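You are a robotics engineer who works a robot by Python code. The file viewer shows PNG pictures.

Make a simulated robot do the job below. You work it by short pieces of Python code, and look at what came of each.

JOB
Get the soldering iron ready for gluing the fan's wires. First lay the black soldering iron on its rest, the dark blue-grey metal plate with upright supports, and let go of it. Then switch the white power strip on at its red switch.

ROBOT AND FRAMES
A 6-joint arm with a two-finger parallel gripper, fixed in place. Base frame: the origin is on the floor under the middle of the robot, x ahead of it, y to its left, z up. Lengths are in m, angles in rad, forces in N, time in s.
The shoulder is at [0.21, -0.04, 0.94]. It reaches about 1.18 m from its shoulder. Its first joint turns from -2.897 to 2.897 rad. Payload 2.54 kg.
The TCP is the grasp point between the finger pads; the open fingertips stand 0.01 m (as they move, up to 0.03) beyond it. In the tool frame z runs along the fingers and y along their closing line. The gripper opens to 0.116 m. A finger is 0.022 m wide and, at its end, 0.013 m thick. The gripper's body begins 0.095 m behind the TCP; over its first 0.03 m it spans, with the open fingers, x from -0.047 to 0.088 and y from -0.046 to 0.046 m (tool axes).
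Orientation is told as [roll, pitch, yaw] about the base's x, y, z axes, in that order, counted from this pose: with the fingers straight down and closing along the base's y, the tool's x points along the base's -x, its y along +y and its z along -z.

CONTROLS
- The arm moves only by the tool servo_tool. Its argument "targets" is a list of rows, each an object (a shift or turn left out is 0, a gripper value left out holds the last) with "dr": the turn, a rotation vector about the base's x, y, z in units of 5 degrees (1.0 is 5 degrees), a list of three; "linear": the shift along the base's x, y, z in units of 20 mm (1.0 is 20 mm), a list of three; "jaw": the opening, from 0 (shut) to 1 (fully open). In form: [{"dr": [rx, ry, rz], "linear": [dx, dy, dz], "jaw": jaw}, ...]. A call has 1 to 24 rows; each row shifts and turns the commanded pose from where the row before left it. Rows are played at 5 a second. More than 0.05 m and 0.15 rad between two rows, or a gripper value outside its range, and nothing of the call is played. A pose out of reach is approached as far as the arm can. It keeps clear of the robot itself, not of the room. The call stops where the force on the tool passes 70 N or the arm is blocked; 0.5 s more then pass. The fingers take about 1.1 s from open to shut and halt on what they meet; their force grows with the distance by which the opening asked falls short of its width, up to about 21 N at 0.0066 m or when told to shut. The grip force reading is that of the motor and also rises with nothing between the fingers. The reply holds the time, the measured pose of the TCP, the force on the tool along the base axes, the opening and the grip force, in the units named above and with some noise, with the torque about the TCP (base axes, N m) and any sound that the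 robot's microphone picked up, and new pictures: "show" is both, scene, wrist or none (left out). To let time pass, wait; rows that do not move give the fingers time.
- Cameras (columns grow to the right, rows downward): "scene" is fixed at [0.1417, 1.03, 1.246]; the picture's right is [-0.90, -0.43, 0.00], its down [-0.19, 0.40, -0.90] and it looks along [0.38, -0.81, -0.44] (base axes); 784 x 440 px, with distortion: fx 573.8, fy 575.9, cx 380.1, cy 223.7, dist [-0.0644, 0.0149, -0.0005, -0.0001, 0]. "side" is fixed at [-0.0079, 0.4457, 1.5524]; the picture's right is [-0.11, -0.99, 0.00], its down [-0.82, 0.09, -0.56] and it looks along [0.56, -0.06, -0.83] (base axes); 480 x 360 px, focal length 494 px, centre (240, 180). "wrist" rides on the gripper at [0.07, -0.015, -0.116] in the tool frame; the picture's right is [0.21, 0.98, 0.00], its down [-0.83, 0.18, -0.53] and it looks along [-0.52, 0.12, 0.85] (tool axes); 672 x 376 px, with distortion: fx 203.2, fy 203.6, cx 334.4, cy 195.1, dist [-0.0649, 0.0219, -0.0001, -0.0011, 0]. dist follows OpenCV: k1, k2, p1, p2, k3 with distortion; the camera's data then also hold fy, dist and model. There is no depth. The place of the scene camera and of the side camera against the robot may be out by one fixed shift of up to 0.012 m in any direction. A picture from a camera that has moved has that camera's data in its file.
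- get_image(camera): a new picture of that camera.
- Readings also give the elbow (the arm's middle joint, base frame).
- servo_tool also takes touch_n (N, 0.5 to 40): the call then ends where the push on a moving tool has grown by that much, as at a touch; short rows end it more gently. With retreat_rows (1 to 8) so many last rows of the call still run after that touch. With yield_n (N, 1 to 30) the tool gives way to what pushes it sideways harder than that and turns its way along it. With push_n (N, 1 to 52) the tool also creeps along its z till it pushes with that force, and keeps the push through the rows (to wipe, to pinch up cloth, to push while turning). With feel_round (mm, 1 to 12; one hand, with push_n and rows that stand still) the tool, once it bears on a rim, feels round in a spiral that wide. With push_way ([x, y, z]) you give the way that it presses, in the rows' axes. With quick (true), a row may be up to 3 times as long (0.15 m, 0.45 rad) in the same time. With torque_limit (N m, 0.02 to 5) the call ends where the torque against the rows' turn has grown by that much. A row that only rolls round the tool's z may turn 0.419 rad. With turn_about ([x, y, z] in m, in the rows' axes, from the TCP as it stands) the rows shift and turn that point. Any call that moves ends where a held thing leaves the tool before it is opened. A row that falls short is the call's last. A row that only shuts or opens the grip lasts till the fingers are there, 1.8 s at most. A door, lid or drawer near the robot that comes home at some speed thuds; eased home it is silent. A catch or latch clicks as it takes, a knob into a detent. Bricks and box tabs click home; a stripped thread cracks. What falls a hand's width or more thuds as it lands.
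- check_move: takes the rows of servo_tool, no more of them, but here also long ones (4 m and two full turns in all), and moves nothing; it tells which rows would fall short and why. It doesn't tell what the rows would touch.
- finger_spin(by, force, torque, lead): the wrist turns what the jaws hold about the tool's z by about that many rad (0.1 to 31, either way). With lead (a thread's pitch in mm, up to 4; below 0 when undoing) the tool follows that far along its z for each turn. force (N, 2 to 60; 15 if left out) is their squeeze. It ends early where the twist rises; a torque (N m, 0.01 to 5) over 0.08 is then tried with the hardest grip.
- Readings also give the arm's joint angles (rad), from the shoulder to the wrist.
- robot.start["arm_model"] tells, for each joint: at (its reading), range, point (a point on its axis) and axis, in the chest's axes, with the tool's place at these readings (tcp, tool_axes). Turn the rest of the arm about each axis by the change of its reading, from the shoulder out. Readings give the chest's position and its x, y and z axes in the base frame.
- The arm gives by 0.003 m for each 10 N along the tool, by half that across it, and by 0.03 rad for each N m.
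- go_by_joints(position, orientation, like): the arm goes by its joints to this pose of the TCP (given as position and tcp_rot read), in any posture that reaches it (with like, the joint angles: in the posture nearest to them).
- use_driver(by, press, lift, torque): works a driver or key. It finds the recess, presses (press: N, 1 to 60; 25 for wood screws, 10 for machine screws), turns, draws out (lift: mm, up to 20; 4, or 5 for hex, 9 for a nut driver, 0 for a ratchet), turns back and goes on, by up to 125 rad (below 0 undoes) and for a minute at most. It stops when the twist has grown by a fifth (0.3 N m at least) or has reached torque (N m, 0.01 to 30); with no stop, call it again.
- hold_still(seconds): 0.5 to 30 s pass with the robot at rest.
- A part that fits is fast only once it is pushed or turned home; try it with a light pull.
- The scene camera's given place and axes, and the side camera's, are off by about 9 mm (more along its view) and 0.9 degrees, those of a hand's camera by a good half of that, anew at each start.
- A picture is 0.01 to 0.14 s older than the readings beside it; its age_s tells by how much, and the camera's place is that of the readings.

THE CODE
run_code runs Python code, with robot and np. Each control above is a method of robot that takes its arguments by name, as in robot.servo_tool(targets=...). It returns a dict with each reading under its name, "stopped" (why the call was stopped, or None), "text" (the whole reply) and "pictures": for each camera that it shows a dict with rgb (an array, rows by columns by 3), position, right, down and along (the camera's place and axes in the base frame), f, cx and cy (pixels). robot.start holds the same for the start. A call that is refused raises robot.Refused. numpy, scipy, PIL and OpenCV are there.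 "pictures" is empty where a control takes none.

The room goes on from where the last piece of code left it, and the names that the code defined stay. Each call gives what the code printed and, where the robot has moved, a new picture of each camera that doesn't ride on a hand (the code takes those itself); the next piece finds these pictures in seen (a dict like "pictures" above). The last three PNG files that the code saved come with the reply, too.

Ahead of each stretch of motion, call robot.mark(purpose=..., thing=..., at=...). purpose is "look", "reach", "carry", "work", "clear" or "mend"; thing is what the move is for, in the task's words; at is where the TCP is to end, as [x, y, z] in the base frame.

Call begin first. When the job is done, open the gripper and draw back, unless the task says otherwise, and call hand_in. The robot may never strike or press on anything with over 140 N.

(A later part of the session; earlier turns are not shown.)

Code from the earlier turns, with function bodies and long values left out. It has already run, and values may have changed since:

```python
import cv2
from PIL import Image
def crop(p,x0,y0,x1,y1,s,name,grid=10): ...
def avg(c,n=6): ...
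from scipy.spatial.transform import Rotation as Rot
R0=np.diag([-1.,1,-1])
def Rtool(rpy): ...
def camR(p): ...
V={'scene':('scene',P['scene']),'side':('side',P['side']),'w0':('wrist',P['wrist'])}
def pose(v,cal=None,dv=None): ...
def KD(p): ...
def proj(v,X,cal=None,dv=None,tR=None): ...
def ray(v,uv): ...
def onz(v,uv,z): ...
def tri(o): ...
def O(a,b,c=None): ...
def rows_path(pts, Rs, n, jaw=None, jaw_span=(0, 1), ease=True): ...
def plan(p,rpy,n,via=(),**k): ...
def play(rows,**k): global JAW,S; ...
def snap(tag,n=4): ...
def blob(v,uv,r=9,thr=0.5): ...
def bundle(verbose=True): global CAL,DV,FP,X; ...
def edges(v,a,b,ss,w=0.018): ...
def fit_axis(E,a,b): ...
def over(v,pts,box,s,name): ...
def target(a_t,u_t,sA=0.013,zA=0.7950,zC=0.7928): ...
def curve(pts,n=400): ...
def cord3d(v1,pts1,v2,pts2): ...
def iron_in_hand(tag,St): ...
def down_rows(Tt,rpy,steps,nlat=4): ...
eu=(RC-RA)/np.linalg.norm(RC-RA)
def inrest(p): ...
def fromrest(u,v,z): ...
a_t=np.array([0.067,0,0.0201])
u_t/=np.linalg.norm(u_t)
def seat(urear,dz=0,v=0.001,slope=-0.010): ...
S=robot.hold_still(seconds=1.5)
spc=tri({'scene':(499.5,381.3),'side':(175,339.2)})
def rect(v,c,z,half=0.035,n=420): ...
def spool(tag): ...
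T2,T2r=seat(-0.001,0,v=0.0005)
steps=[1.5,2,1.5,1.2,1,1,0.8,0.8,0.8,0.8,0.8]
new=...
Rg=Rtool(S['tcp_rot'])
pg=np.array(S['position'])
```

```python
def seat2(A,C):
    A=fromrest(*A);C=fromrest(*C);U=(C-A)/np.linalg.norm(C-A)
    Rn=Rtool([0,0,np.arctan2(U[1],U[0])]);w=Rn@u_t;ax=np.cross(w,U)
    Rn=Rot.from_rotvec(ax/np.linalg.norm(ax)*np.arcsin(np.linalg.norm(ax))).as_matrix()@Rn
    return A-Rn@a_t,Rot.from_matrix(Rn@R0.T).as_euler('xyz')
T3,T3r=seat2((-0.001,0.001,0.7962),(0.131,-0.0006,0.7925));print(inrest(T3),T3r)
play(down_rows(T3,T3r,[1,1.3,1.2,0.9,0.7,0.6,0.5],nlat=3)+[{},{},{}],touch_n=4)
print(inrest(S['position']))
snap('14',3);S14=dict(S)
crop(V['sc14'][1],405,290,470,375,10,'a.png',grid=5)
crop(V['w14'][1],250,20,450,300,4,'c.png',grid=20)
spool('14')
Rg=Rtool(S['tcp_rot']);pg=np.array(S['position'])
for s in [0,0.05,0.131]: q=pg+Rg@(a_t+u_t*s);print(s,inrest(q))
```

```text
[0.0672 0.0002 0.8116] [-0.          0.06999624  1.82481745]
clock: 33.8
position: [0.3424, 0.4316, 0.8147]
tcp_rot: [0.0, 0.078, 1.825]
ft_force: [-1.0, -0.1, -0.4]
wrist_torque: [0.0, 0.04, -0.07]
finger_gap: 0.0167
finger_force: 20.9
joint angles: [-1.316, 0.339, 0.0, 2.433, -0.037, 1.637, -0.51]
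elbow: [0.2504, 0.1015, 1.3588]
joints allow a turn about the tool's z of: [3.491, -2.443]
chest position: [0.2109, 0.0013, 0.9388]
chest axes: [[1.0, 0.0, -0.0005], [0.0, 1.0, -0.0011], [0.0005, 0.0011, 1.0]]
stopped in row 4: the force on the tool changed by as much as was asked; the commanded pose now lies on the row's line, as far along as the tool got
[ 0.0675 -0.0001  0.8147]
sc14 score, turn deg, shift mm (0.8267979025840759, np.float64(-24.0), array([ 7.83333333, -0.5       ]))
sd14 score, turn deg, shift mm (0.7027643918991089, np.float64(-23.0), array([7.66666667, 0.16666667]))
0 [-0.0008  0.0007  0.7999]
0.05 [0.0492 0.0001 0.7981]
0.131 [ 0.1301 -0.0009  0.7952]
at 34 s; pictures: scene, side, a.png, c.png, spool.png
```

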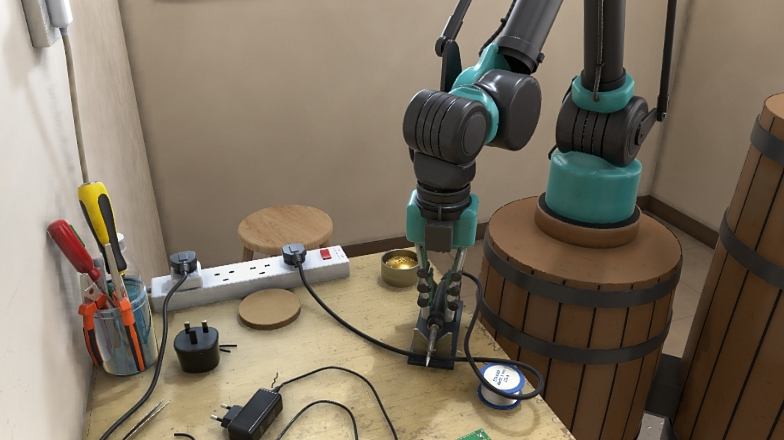

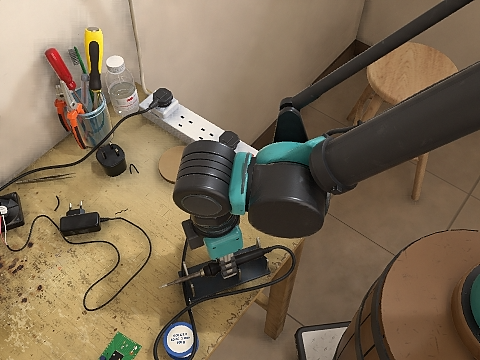

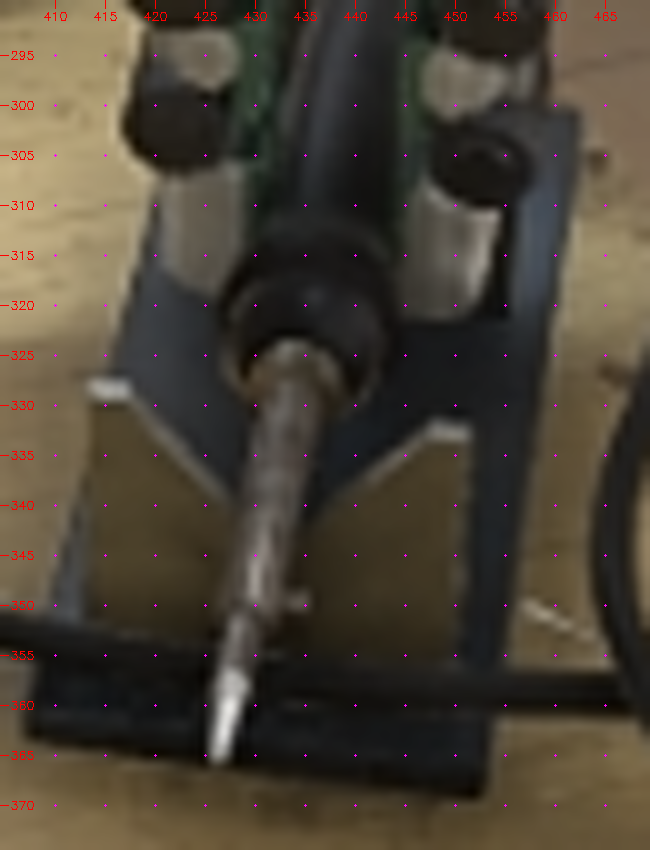

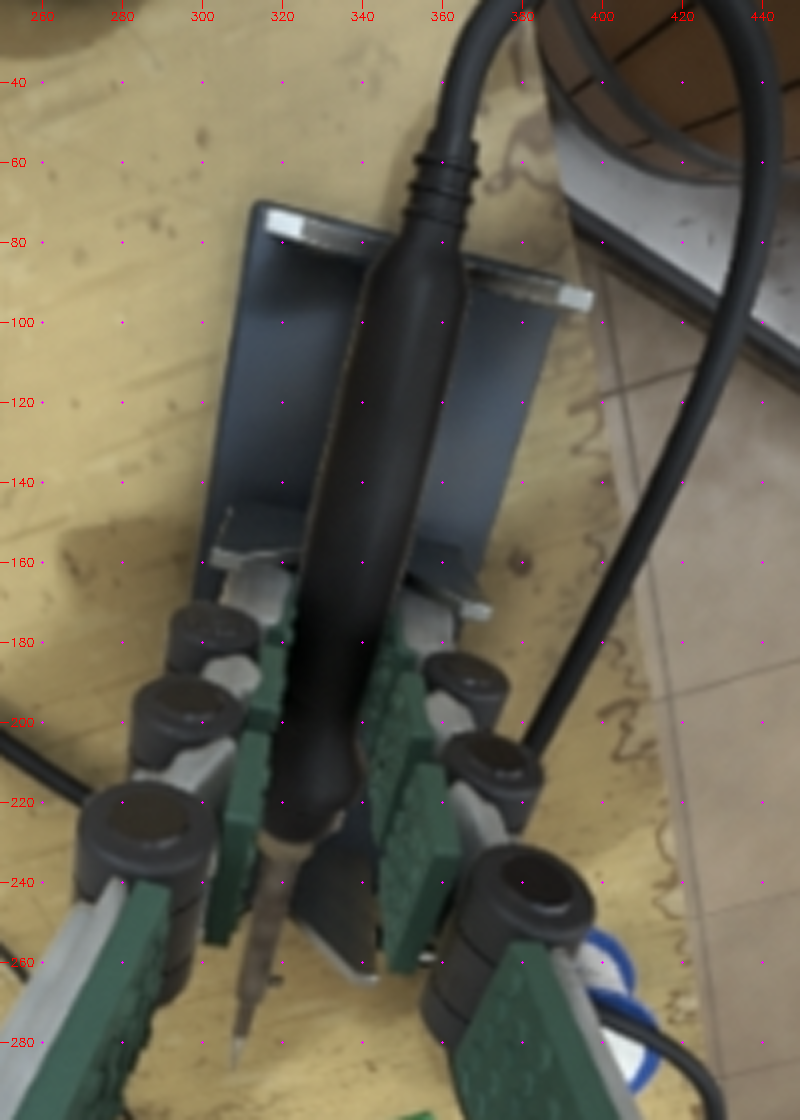

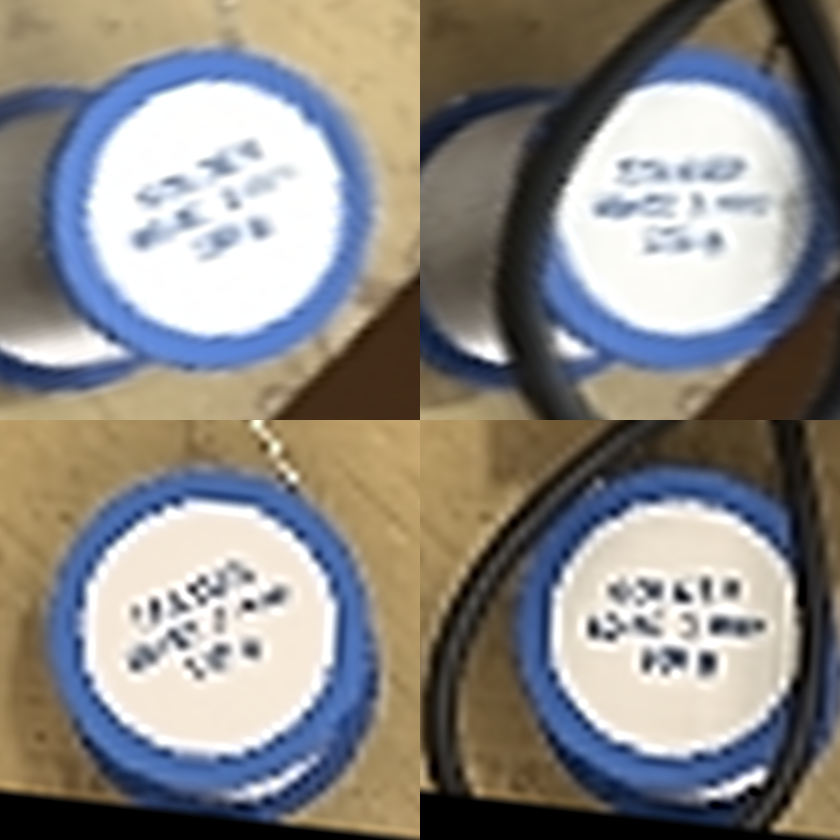

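```python
robot.mark(purpose='clear',thing='black soldering iron',at=[0.342,0.435,0.88])
play([{'linear':[0,0,-0.04],'jaw':0.1},{'jaw':0.17},{'jaw':0.21},{'jaw':0.25},{'jaw':0.29},{},{}])
snap('15',2);snap('15',4); S15=dict(S)
crop(V['sc15'][1],390,240,560,430,5,'a.png',grid=20)
crop(V['w15'][1],250,20,450,300,4,'c.png',grid=20)
spool('15')
```

```text
clock: 35.5
position: [0.3429, 0.4312, 0.8136]
tcp_rot: [-0.006, 0.077, 1.823]
ft_force: [0.2, 0.0, 0.0]
mean force: [-0.15, 0.45, 0.02]
wrist_torque: [0.01, 0.02, 0.0]
finger_gap: 0.0341
finger_force: 0.1
joint angles: [-1.318, 0.34, 0.0, 2.438, -0.042, 1.635, -0.506]
elbow: [0.2498, 0.1061, 1.3608]
joints allow a turn about the tool's z of: [3.491, -2.443]
chest position: [0.2109, 0.0013, 0.9388]
chest axes: [[1.0, 0.0, -0.0005], [0.0, 1.0, -0.0011], [0.0005, 0.0011, 1.0]]
sc15 score, turn deg, shift mm (0.8239834308624268, np.float64(-24.0), array([ 7.83333333, -0.5       ]))
sd15 score, turn deg, shift mm (0.703936755657196, np.float64(-23.0), array([7.83333333, 0.        ]))
at 36 s; pictures: scene, side, a.png, c.png, spool.png
```

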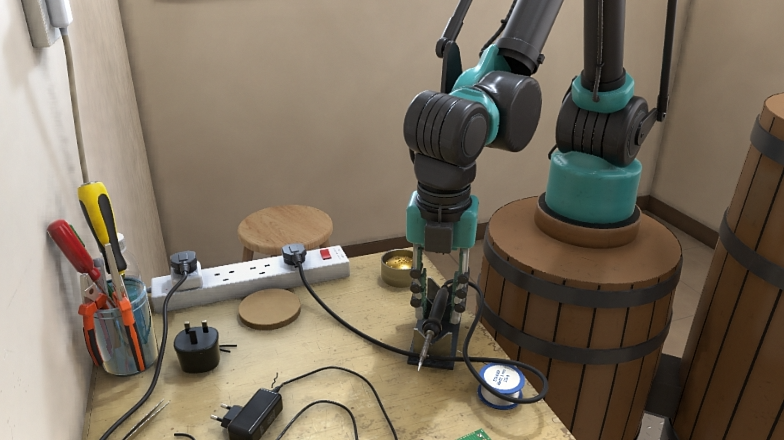

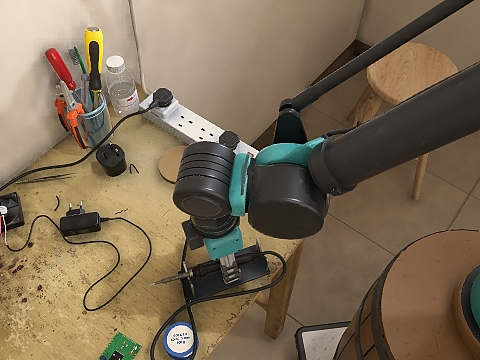

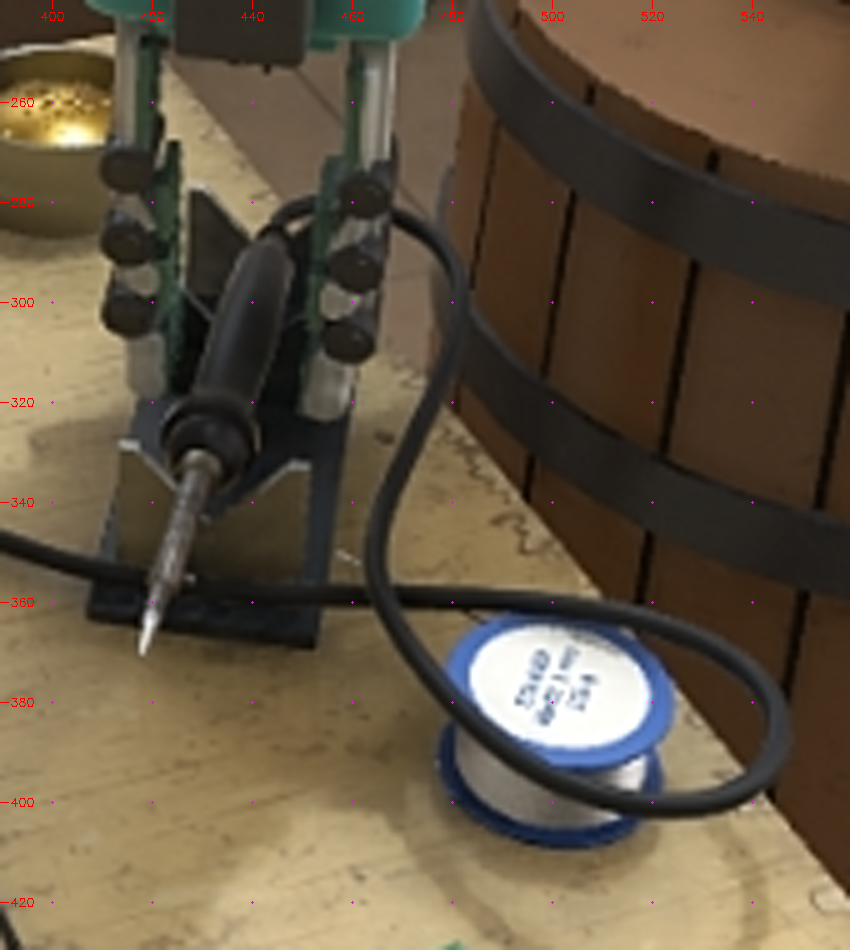

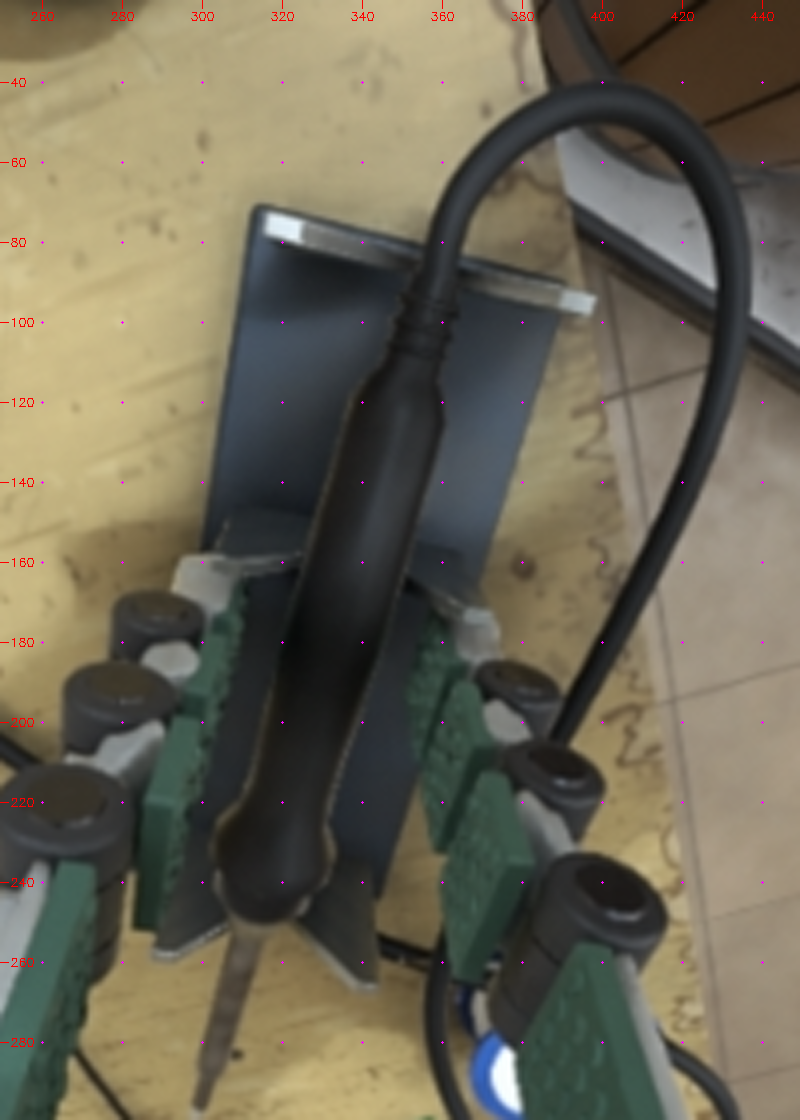

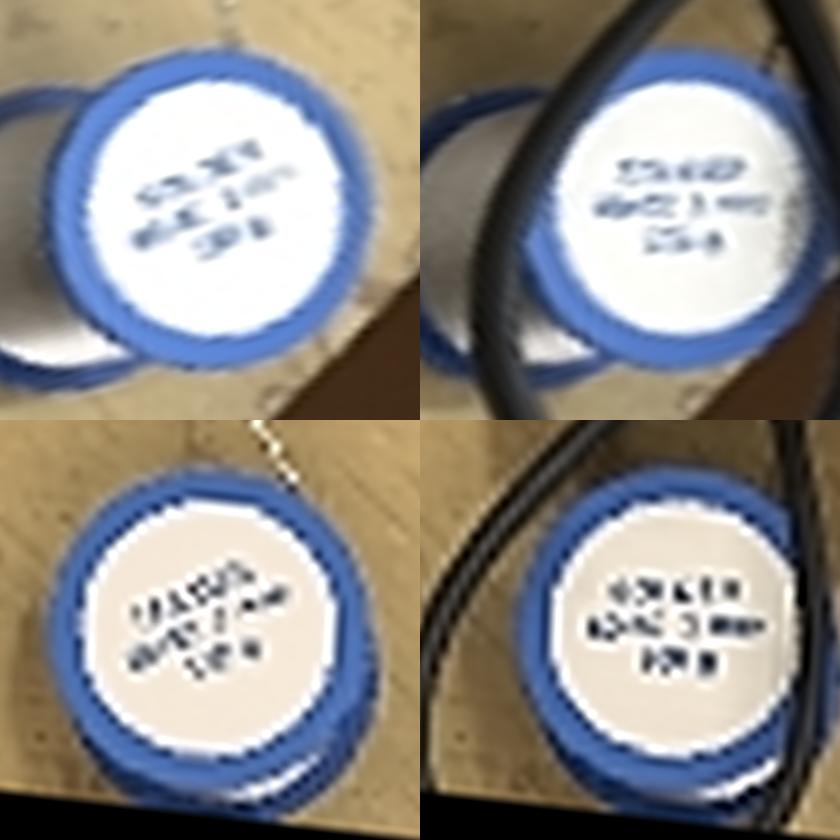

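```python
snap('15',8)
crop(V['sc15'][1],405,270,470,375,10,'a.png',grid=5)
crop(V['sd15'][1],135,230,295,315,9,'b.png',grid=10)
crop(V['w15'][1],270,200,370,320,8,'c.png',grid=10)
```

```text
at 36 s; pictures: a.png, b.png, c.png
```

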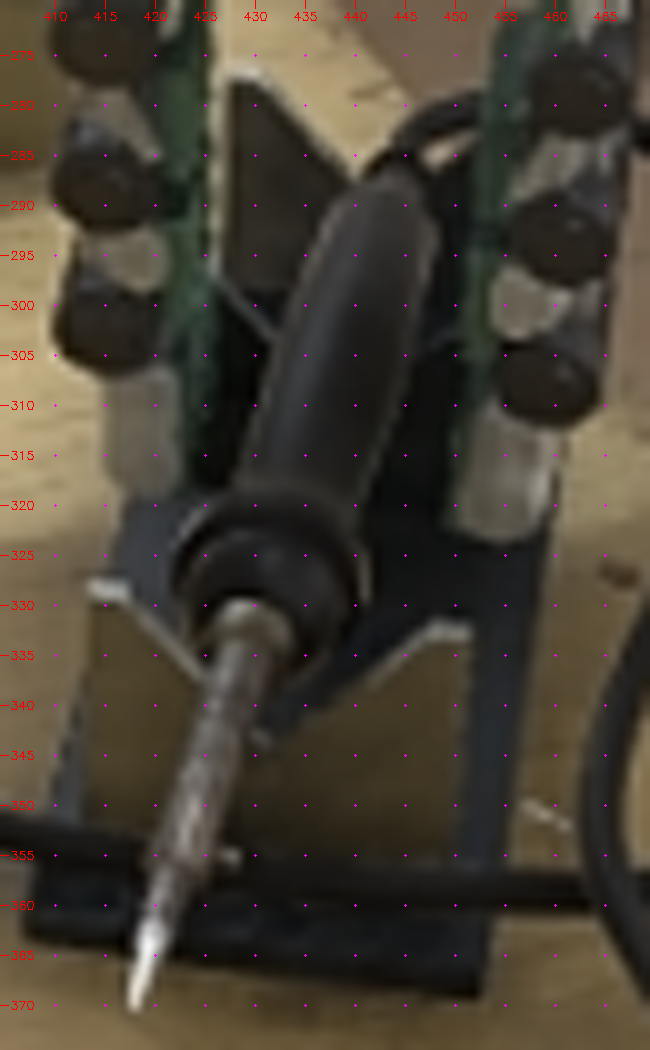

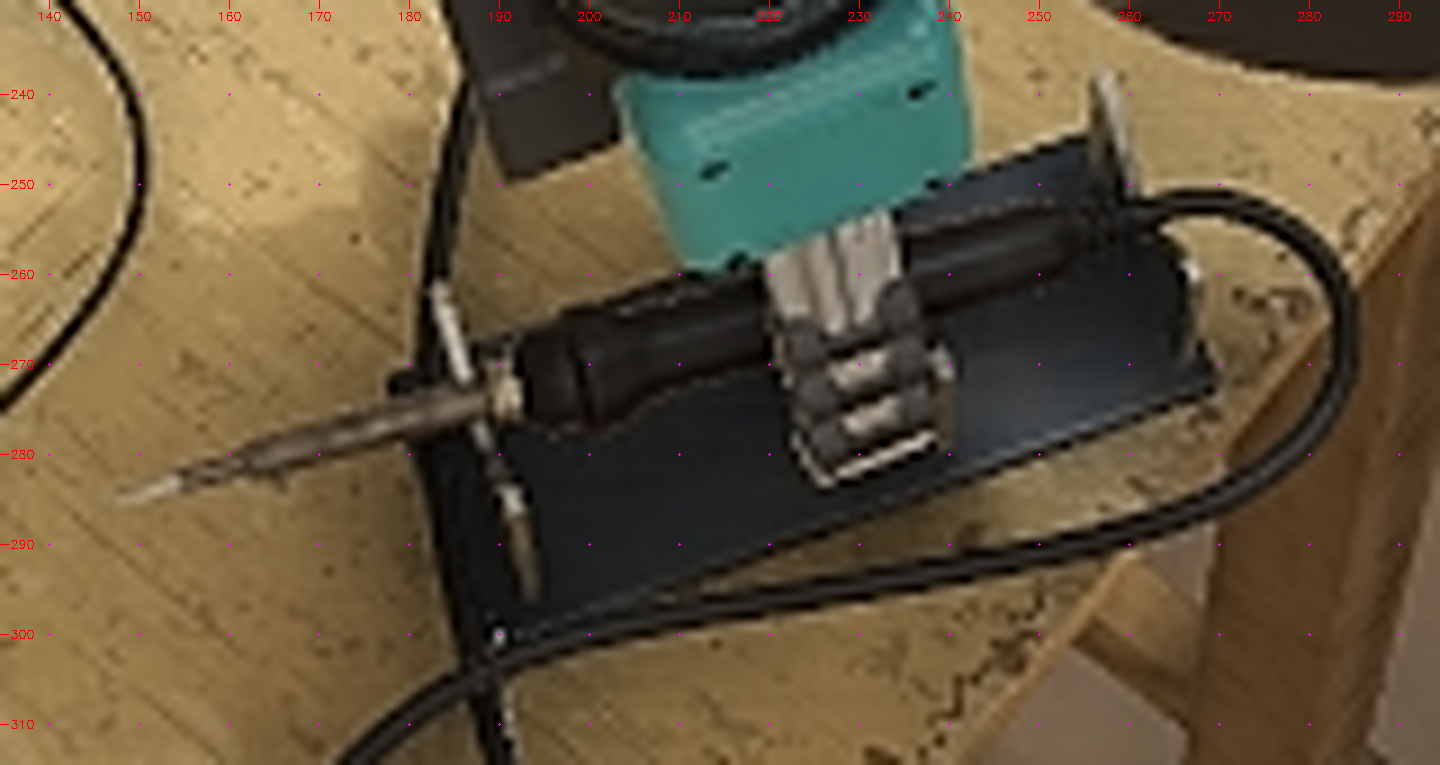

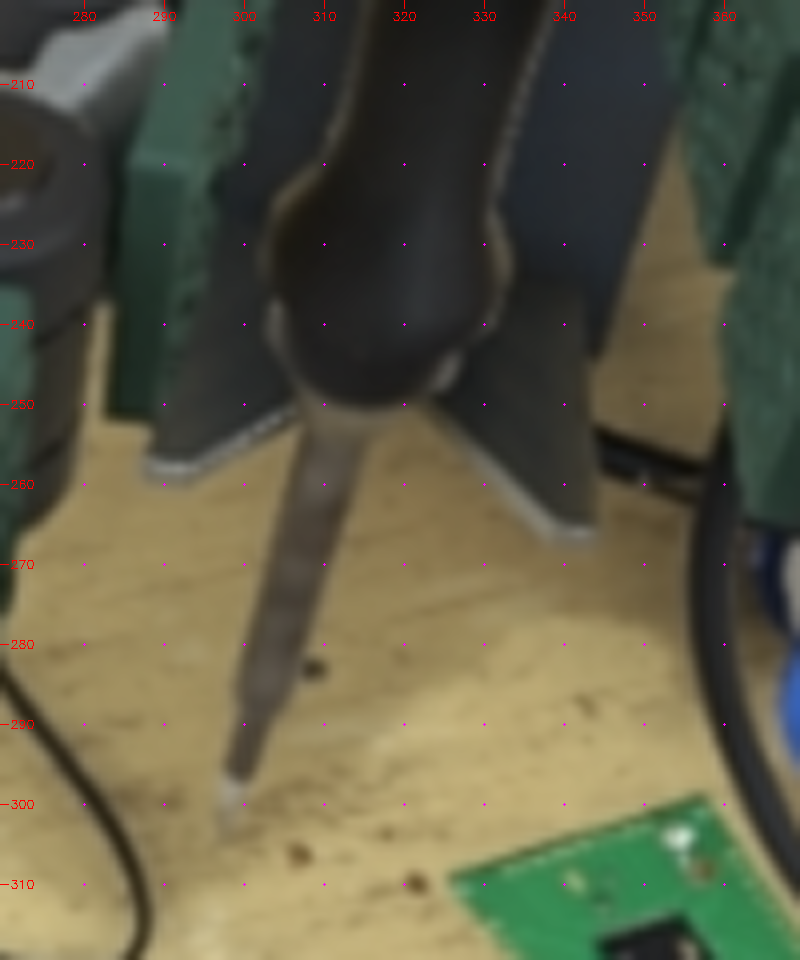

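```python
tp15=tri({'sc15':(417.8,370.5),'sd15':(147.5,285.3),'w15':(297.5,303.5)});rg15=tri({'sc15':(429.5,332.5),'sd15':(190.8,273.3)});print(inrest(tp15),inrest(rg15))
SW={}
for n,o in dict(nl=((322.3,257.3),(241.3,159.3),(181.3,49.8)),nr=((330.7,256.3),(247,163),(192.3,38.3)),fl=((319.6,249.8),(248,151.3),(153,20.3)),fr=((328,248.5),(253.7,155),(163.5,7.3))).items():
    ob={'scene':o[0],'side':o[1],'w5':o[2]};SW[n]=tri(ob);print(n,SW[n].round(4),[np.round(proj(v,SW[n])[0]-ob[v],1) for v in ob])
a=np.mean([V[v][1]['rgb'] for v in V if V[v][0]=='scene'],0).astype(np.uint8)
crop(a,310,240,342,268,28,'a.png',grid=5)
a=np.mean([V[v][1]['rgb'] for v in ['side','sd1','sd2','sd3','sd4']],0).astype(np.uint8)
crop(a,234,144,262,170,28,'b.png',grid=5)
crop(V['w7'][1],0,0,200,120,6,'c.png',grid=20)
```

```text
[ 0.1976 -0.009   0.8009] [ 0.1244 -0.0041  0.7992]
nl [0.5574 0.3768 0.7938] [array([0.6, 0.4]), array([-0.1, -0.3]), array([-0.8, -0.1])]
nr [0.548  0.3668 0.7929] [array([0.5, 0.4]), array([-0.1, -0.3]), array([-0.7, -0.1])]
fl [0.5725 0.3618 0.7969] [array([-0., -0.]), array([-0.1, -0.2]), array([0.8, 0. ])]
fr [0.5627 0.3521 0.7968] [array([-0.1, -0. ]), array([-0.1, -0.3]), array([1.4, 0.1])]
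at 36 s; pictures: a.png, b.png, c.png
```

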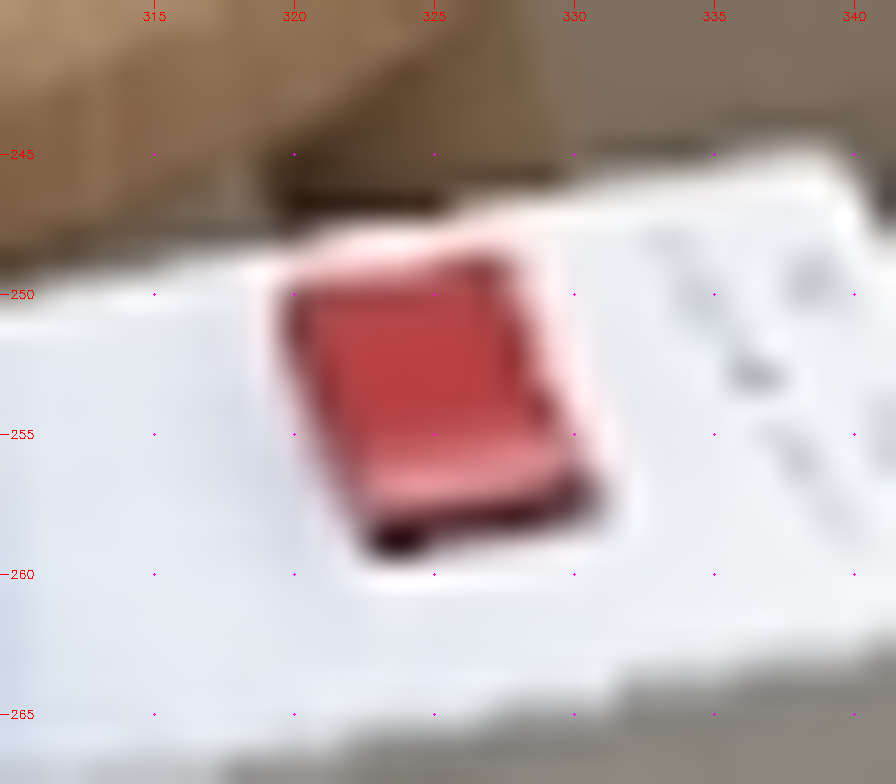

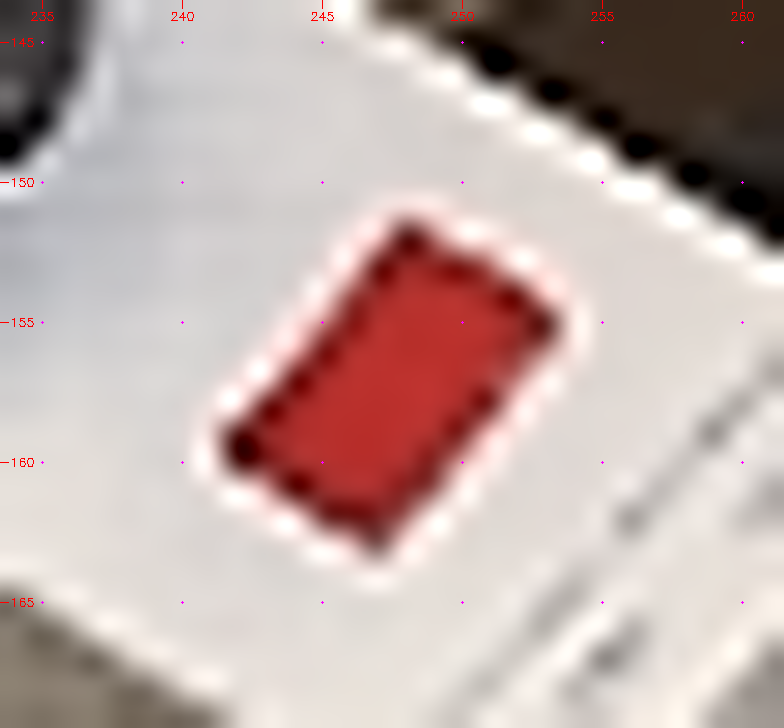

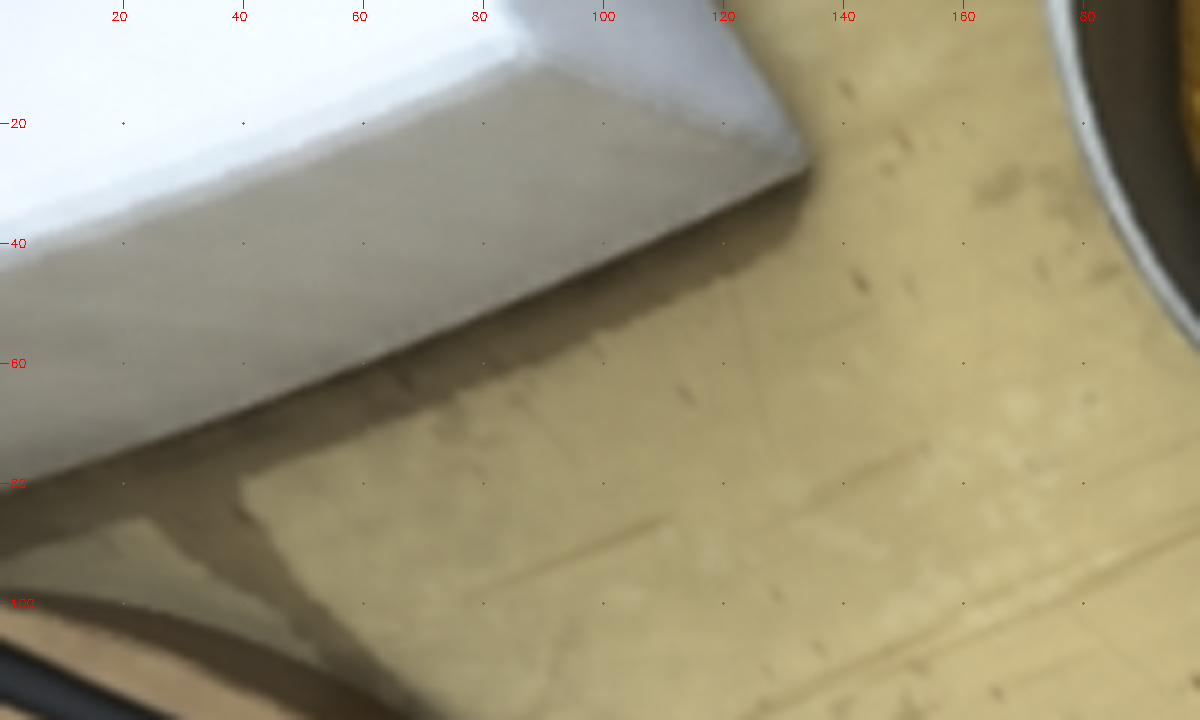

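```python
sc_=np.mean(list(SW.values()),0);sl=(SW['fl']+SW['fr']-SW['nl']-SW['nr']);sl[2]=0;sl/=np.linalg.norm(sl);sa_=np.cross([0,0,1],sl);SR=np.array([sl,sa_,[0,0,1]]).T
def insw(p): return ((np.array(p)-[sc_[0],sc_[1],0])@SR).round(4)
pl=tri({'scene':(293.5,248.3),'side':(228.5,138)});print('plug',insw(pl),insw(onz('side',(238.5,139),pl[2])),insw(onz('side',(232,146),pl[2])),sl)
PR=sc_+sl*0.014;PR[2]=0.8225
H=PR.copy();H[2]=0.846
p=np.array(S['position'])
syaw=np.arctan2(sa_[1],sa_[0])
rows=plan(H,[0,0,syaw],17,via=[p+[0,0,.06]+eu*.004,p+[0,0,.10]+eu*.004,H+[0,0,.08],H+[0,0,.04]],jaw=0.0,jaw_span=(0.42,0.75))
q=p.copy()
for r in rows:
    q=q+np.array(r['linear'])*.02;print(inrest(q-[0,0,.029]),round(r['jaw'],2),np.round(r['dr'],2))
print(robot.check_move(targets=rows)['text'])
```

```text
plug [0.0039 0.0496 0.8111] [0.0139 0.0328 0.8111] [-0.0073  0.032   0.8111] [ 0.70983843 -0.70436453  0.        ]
[ 0.0674 -0.0005  0.7896] 0.29 [ 0.01 -0.   -0.19]
[ 0.0677 -0.0006  0.7965] 0.29 [ 0.02 -0.   -0.25]
[ 0.0678 -0.0013  0.8069] 0.29 [ 0.03 -0.01 -0.38]
[ 0.0663 -0.0045  0.8214] 0.29 [ 0.04 -0.01 -0.55]
[ 0.0606 -0.0138  0.8382] 0.29 [ 0.06 -0.01 -0.74]
[ 0.0493 -0.0308  0.8528] 0.29 [ 0.07 -0.01 -0.93]
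[ 0.0341 -0.0533  0.8633] 0.29 [ 0.08 -0.02 -1.08]
[ 0.0164 -0.0791  0.87  ] 0.25 [ 0.09 -0.02 -1.18]
[-0.0022 -0.1061  0.8731] 0.19 [ 0.09 -0.02 -1.22]
[-0.0203 -0.1324  0.8727] 0.14 [ 0.09 -0.02 -1.18]
[-0.0368 -0.1563  0.869 ] 0.09 [ 0.08 -0.02 -1.08]
[-0.0505 -0.1761  0.8618] 0.04 [ 0.07 -0.01 -0.93]
[-0.0602 -0.1901  0.8512] 0.0 [ 0.06 -0.01 -0.74]
[-0.065  -0.1971  0.839 ] 0.0 [ 0.04 -0.01 -0.55]
[-0.0664 -0.1991  0.8289] 0.0 [ 0.03 -0.01 -0.38]
[-0.0667 -0.1995  0.822 ] 0.0 [ 0.02 -0.   -0.25]
[-0.0667 -0.1995  0.817 ] 0.0 [ 0.01 -0.   -0.19]
every row is in reach
at 36 s; pictures: scene, side
```

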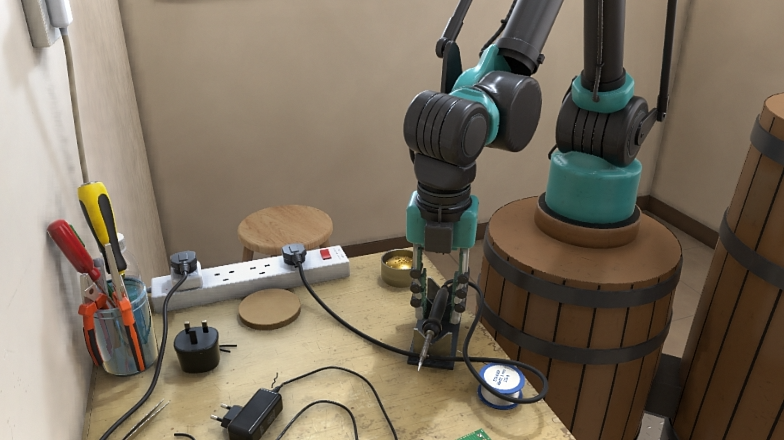

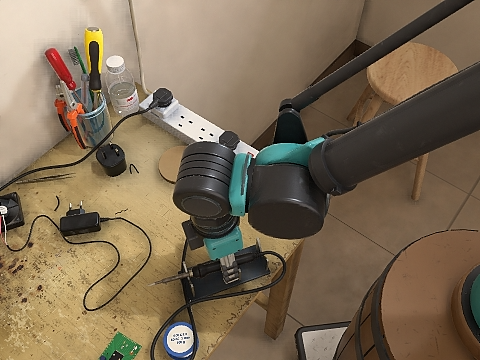

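```python
tot=np.sum([r['dr'] for r in rows],0);w=np.r_[0,0,0,np.sin(np.linspace(0,np.pi,16)[1:-1])];w/=w.sum()
for r,k in zip(rows,w): r['dr']=(tot*k).tolist()
robot.mark(purpose='reach',thing='red switch of the white power strip',at=[PR[0],PR[1],0.826])
play(rows);print(insw(S['position']))
snap('16',4); S16=dict(S)
crop(V['sc16'][1],270,190,560,430,4,'a.png',grid=20)
crop(V['w16'][1],270,120,410,240,8,'c.png',grid=10)
spool('16')
for n in SW: print(n,proj('w16',SW[n]).round(1))
```

```text
clock: 39.2
position: [0.5702, 0.3557, 0.8453]
tcp_rot: [0.0, 0.001, 0.793]
ft_force: [0.6, 0.3, 0.3]
wrist_torque: [0.0, 0.02, 0.02]
finger_gap: 0.0
finger_force: 18.5
joint angles: [-0.831, 0.332, 0.0, 2.323, 0.0, 1.571, 0.038]
elbow: [0.3084, 0.0647, 1.364]
joints allow a turn about the tool's z of: [2.967, -2.967]
chest position: [0.2111, 0.0011, 0.9387]
chest axes: [[1.0, 0.0, -0.0007], [0.0, 1.0, -0.0009], [0.0007, 0.0009, 1.0]]
[0.0133 0.0009 0.8453]
sc16 score, turn deg, shift mm (0.8242522478103638, np.float64(-24.0), array([ 7.83333333, -0.5       ]))
sd16 score, turn deg, shift mm (0.7036645412445068, np.float64(-23.0), array([7.83333333, 0.        ]))
nl [[357.7 178.3]]
nr [[361.5 164. ]]
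fl [[334.7 175.2]]
fr [[338.3 160.7]]
at 39 s; pictures: scene, side, a.png, c.png, spool.png
```

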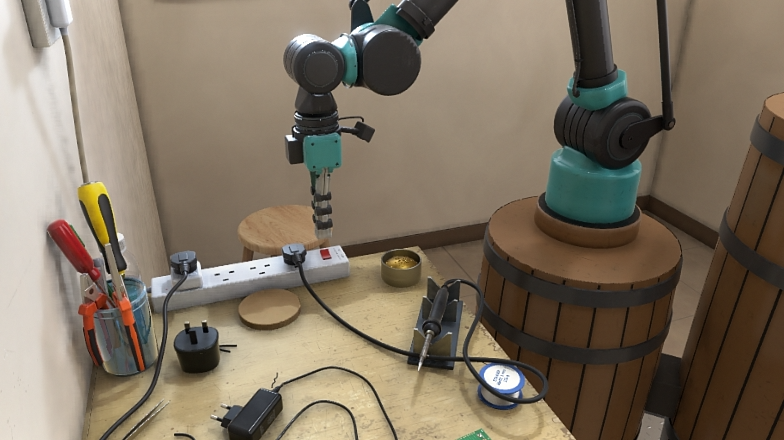

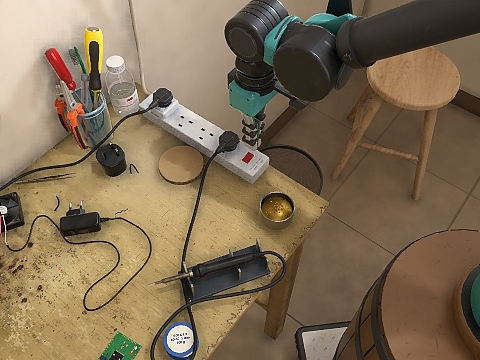

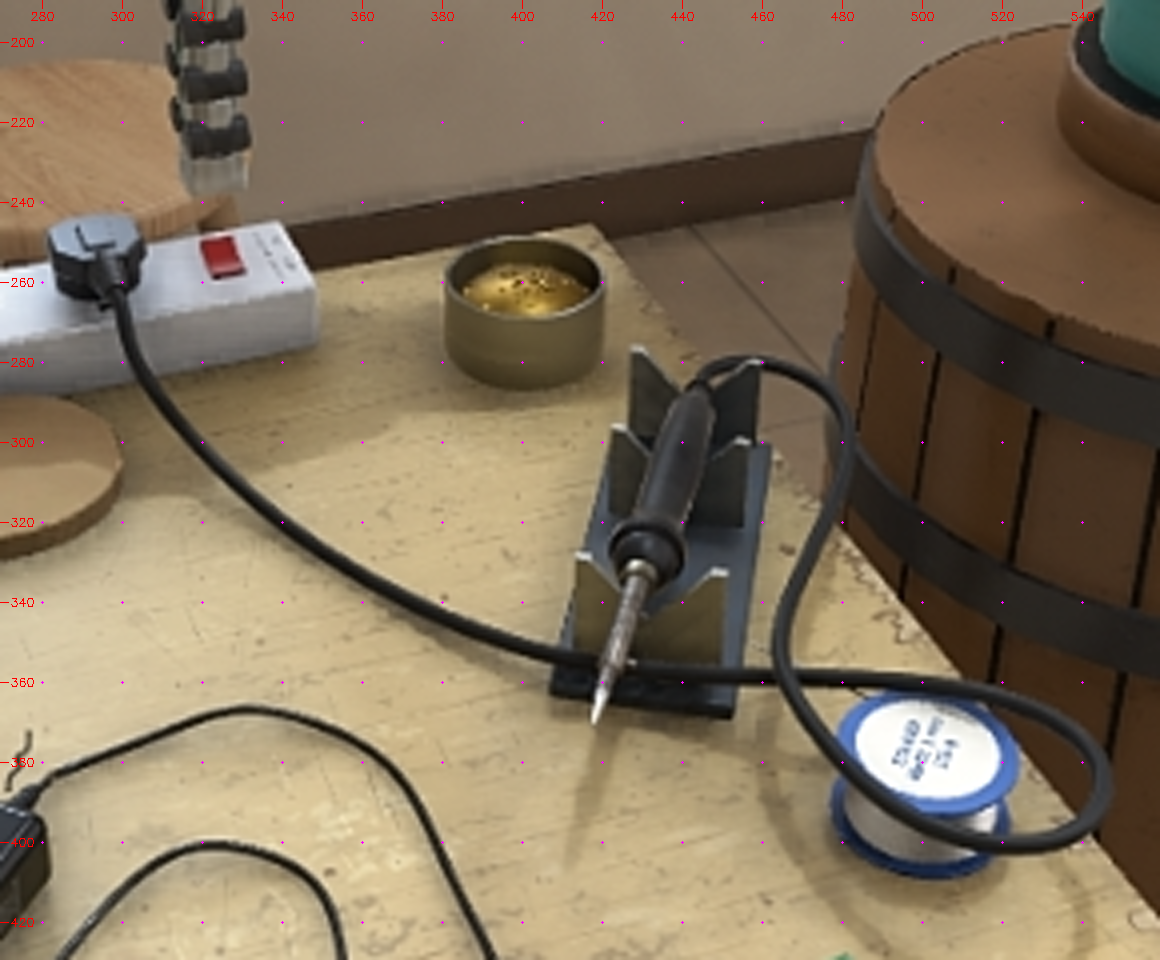

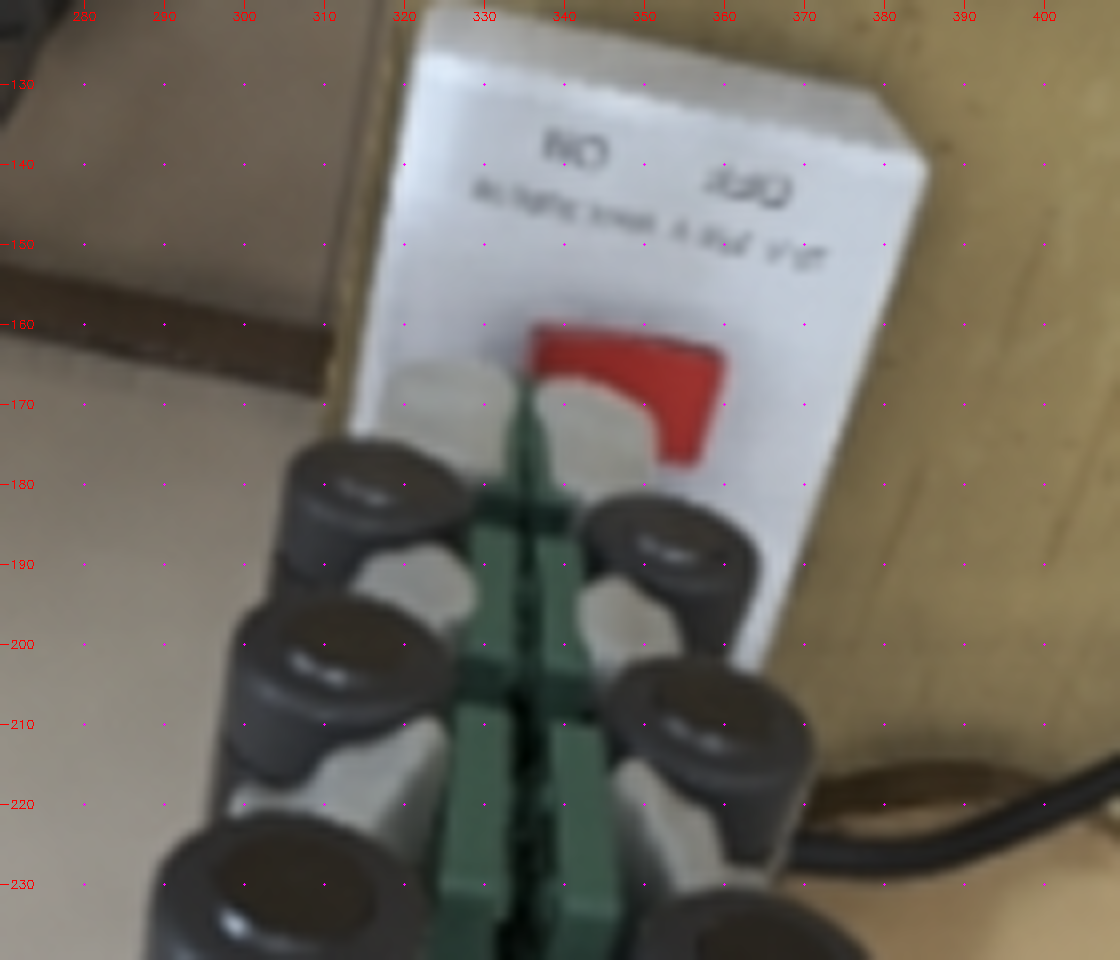

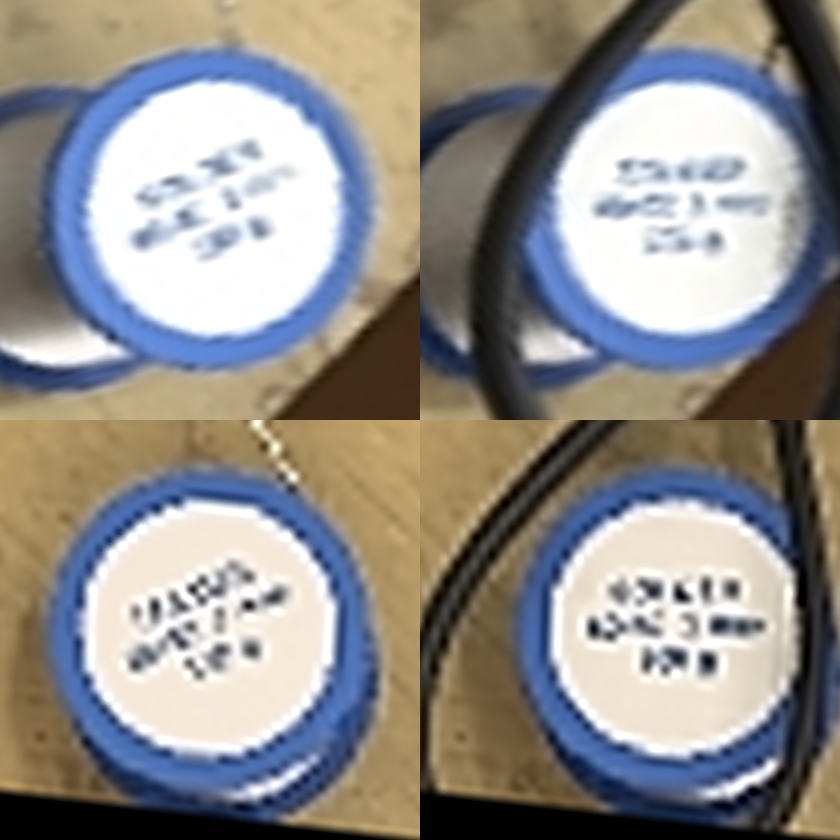

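```python
PR=sc_+sl*0.015;PR[2]=0.8225
robot.mark(purpose='work',thing='red switch of the white power strip',at=PR.tolist())
steps=[3,5,4.5,3,2,1.5,1.2,1,1,1,1,1,1,1]
print(S['position'][2]-sum(steps)/1000)
play(down_rows(PR,S['tcp_rot'],steps,nlat=3),touch_n=9);print(insw(S['position']))
snap('17',3); S17=dict(S)
crop(V['sc17'][1],295,220,360,285,12,'a.png',grid=10)
crop(V['sd17'][1],220,125,280,185,12,'b.png',grid=10)
crop(V['w17'][1],270,120,410,240,8,'c.png',grid=10)
```

```text
0.8181
clock: 42.3
position: [0.5702, 0.352, 0.8203]
tcp_rot: [-0.001, 0.001, 0.794]
ft_force: [1.0, -1.2, 3.0]
wrist_torque: [-0.02, -0.03, 0.01]
finger_gap: 0.0
finger_force: 17.6
joint angles: [-0.829, 0.374, 0.0, 2.389, 0.0, 1.573, 0.035]
elbow: [0.3192, 0.0789, 1.3525]
joints allow a turn about the tool's z of: [2.967, -2.967]
chest position: [0.211, 0.0009, 0.9388]
chest axes: [[1.0, 0.0, -0.0007], [0.0, 1.0, -0.0007], [0.0007, 0.0007, 1.0]]
heard: click
[ 0.0159 -0.0017  0.8203]
at 42 s; pictures: scene, side, a.png, b.png, c.png
```

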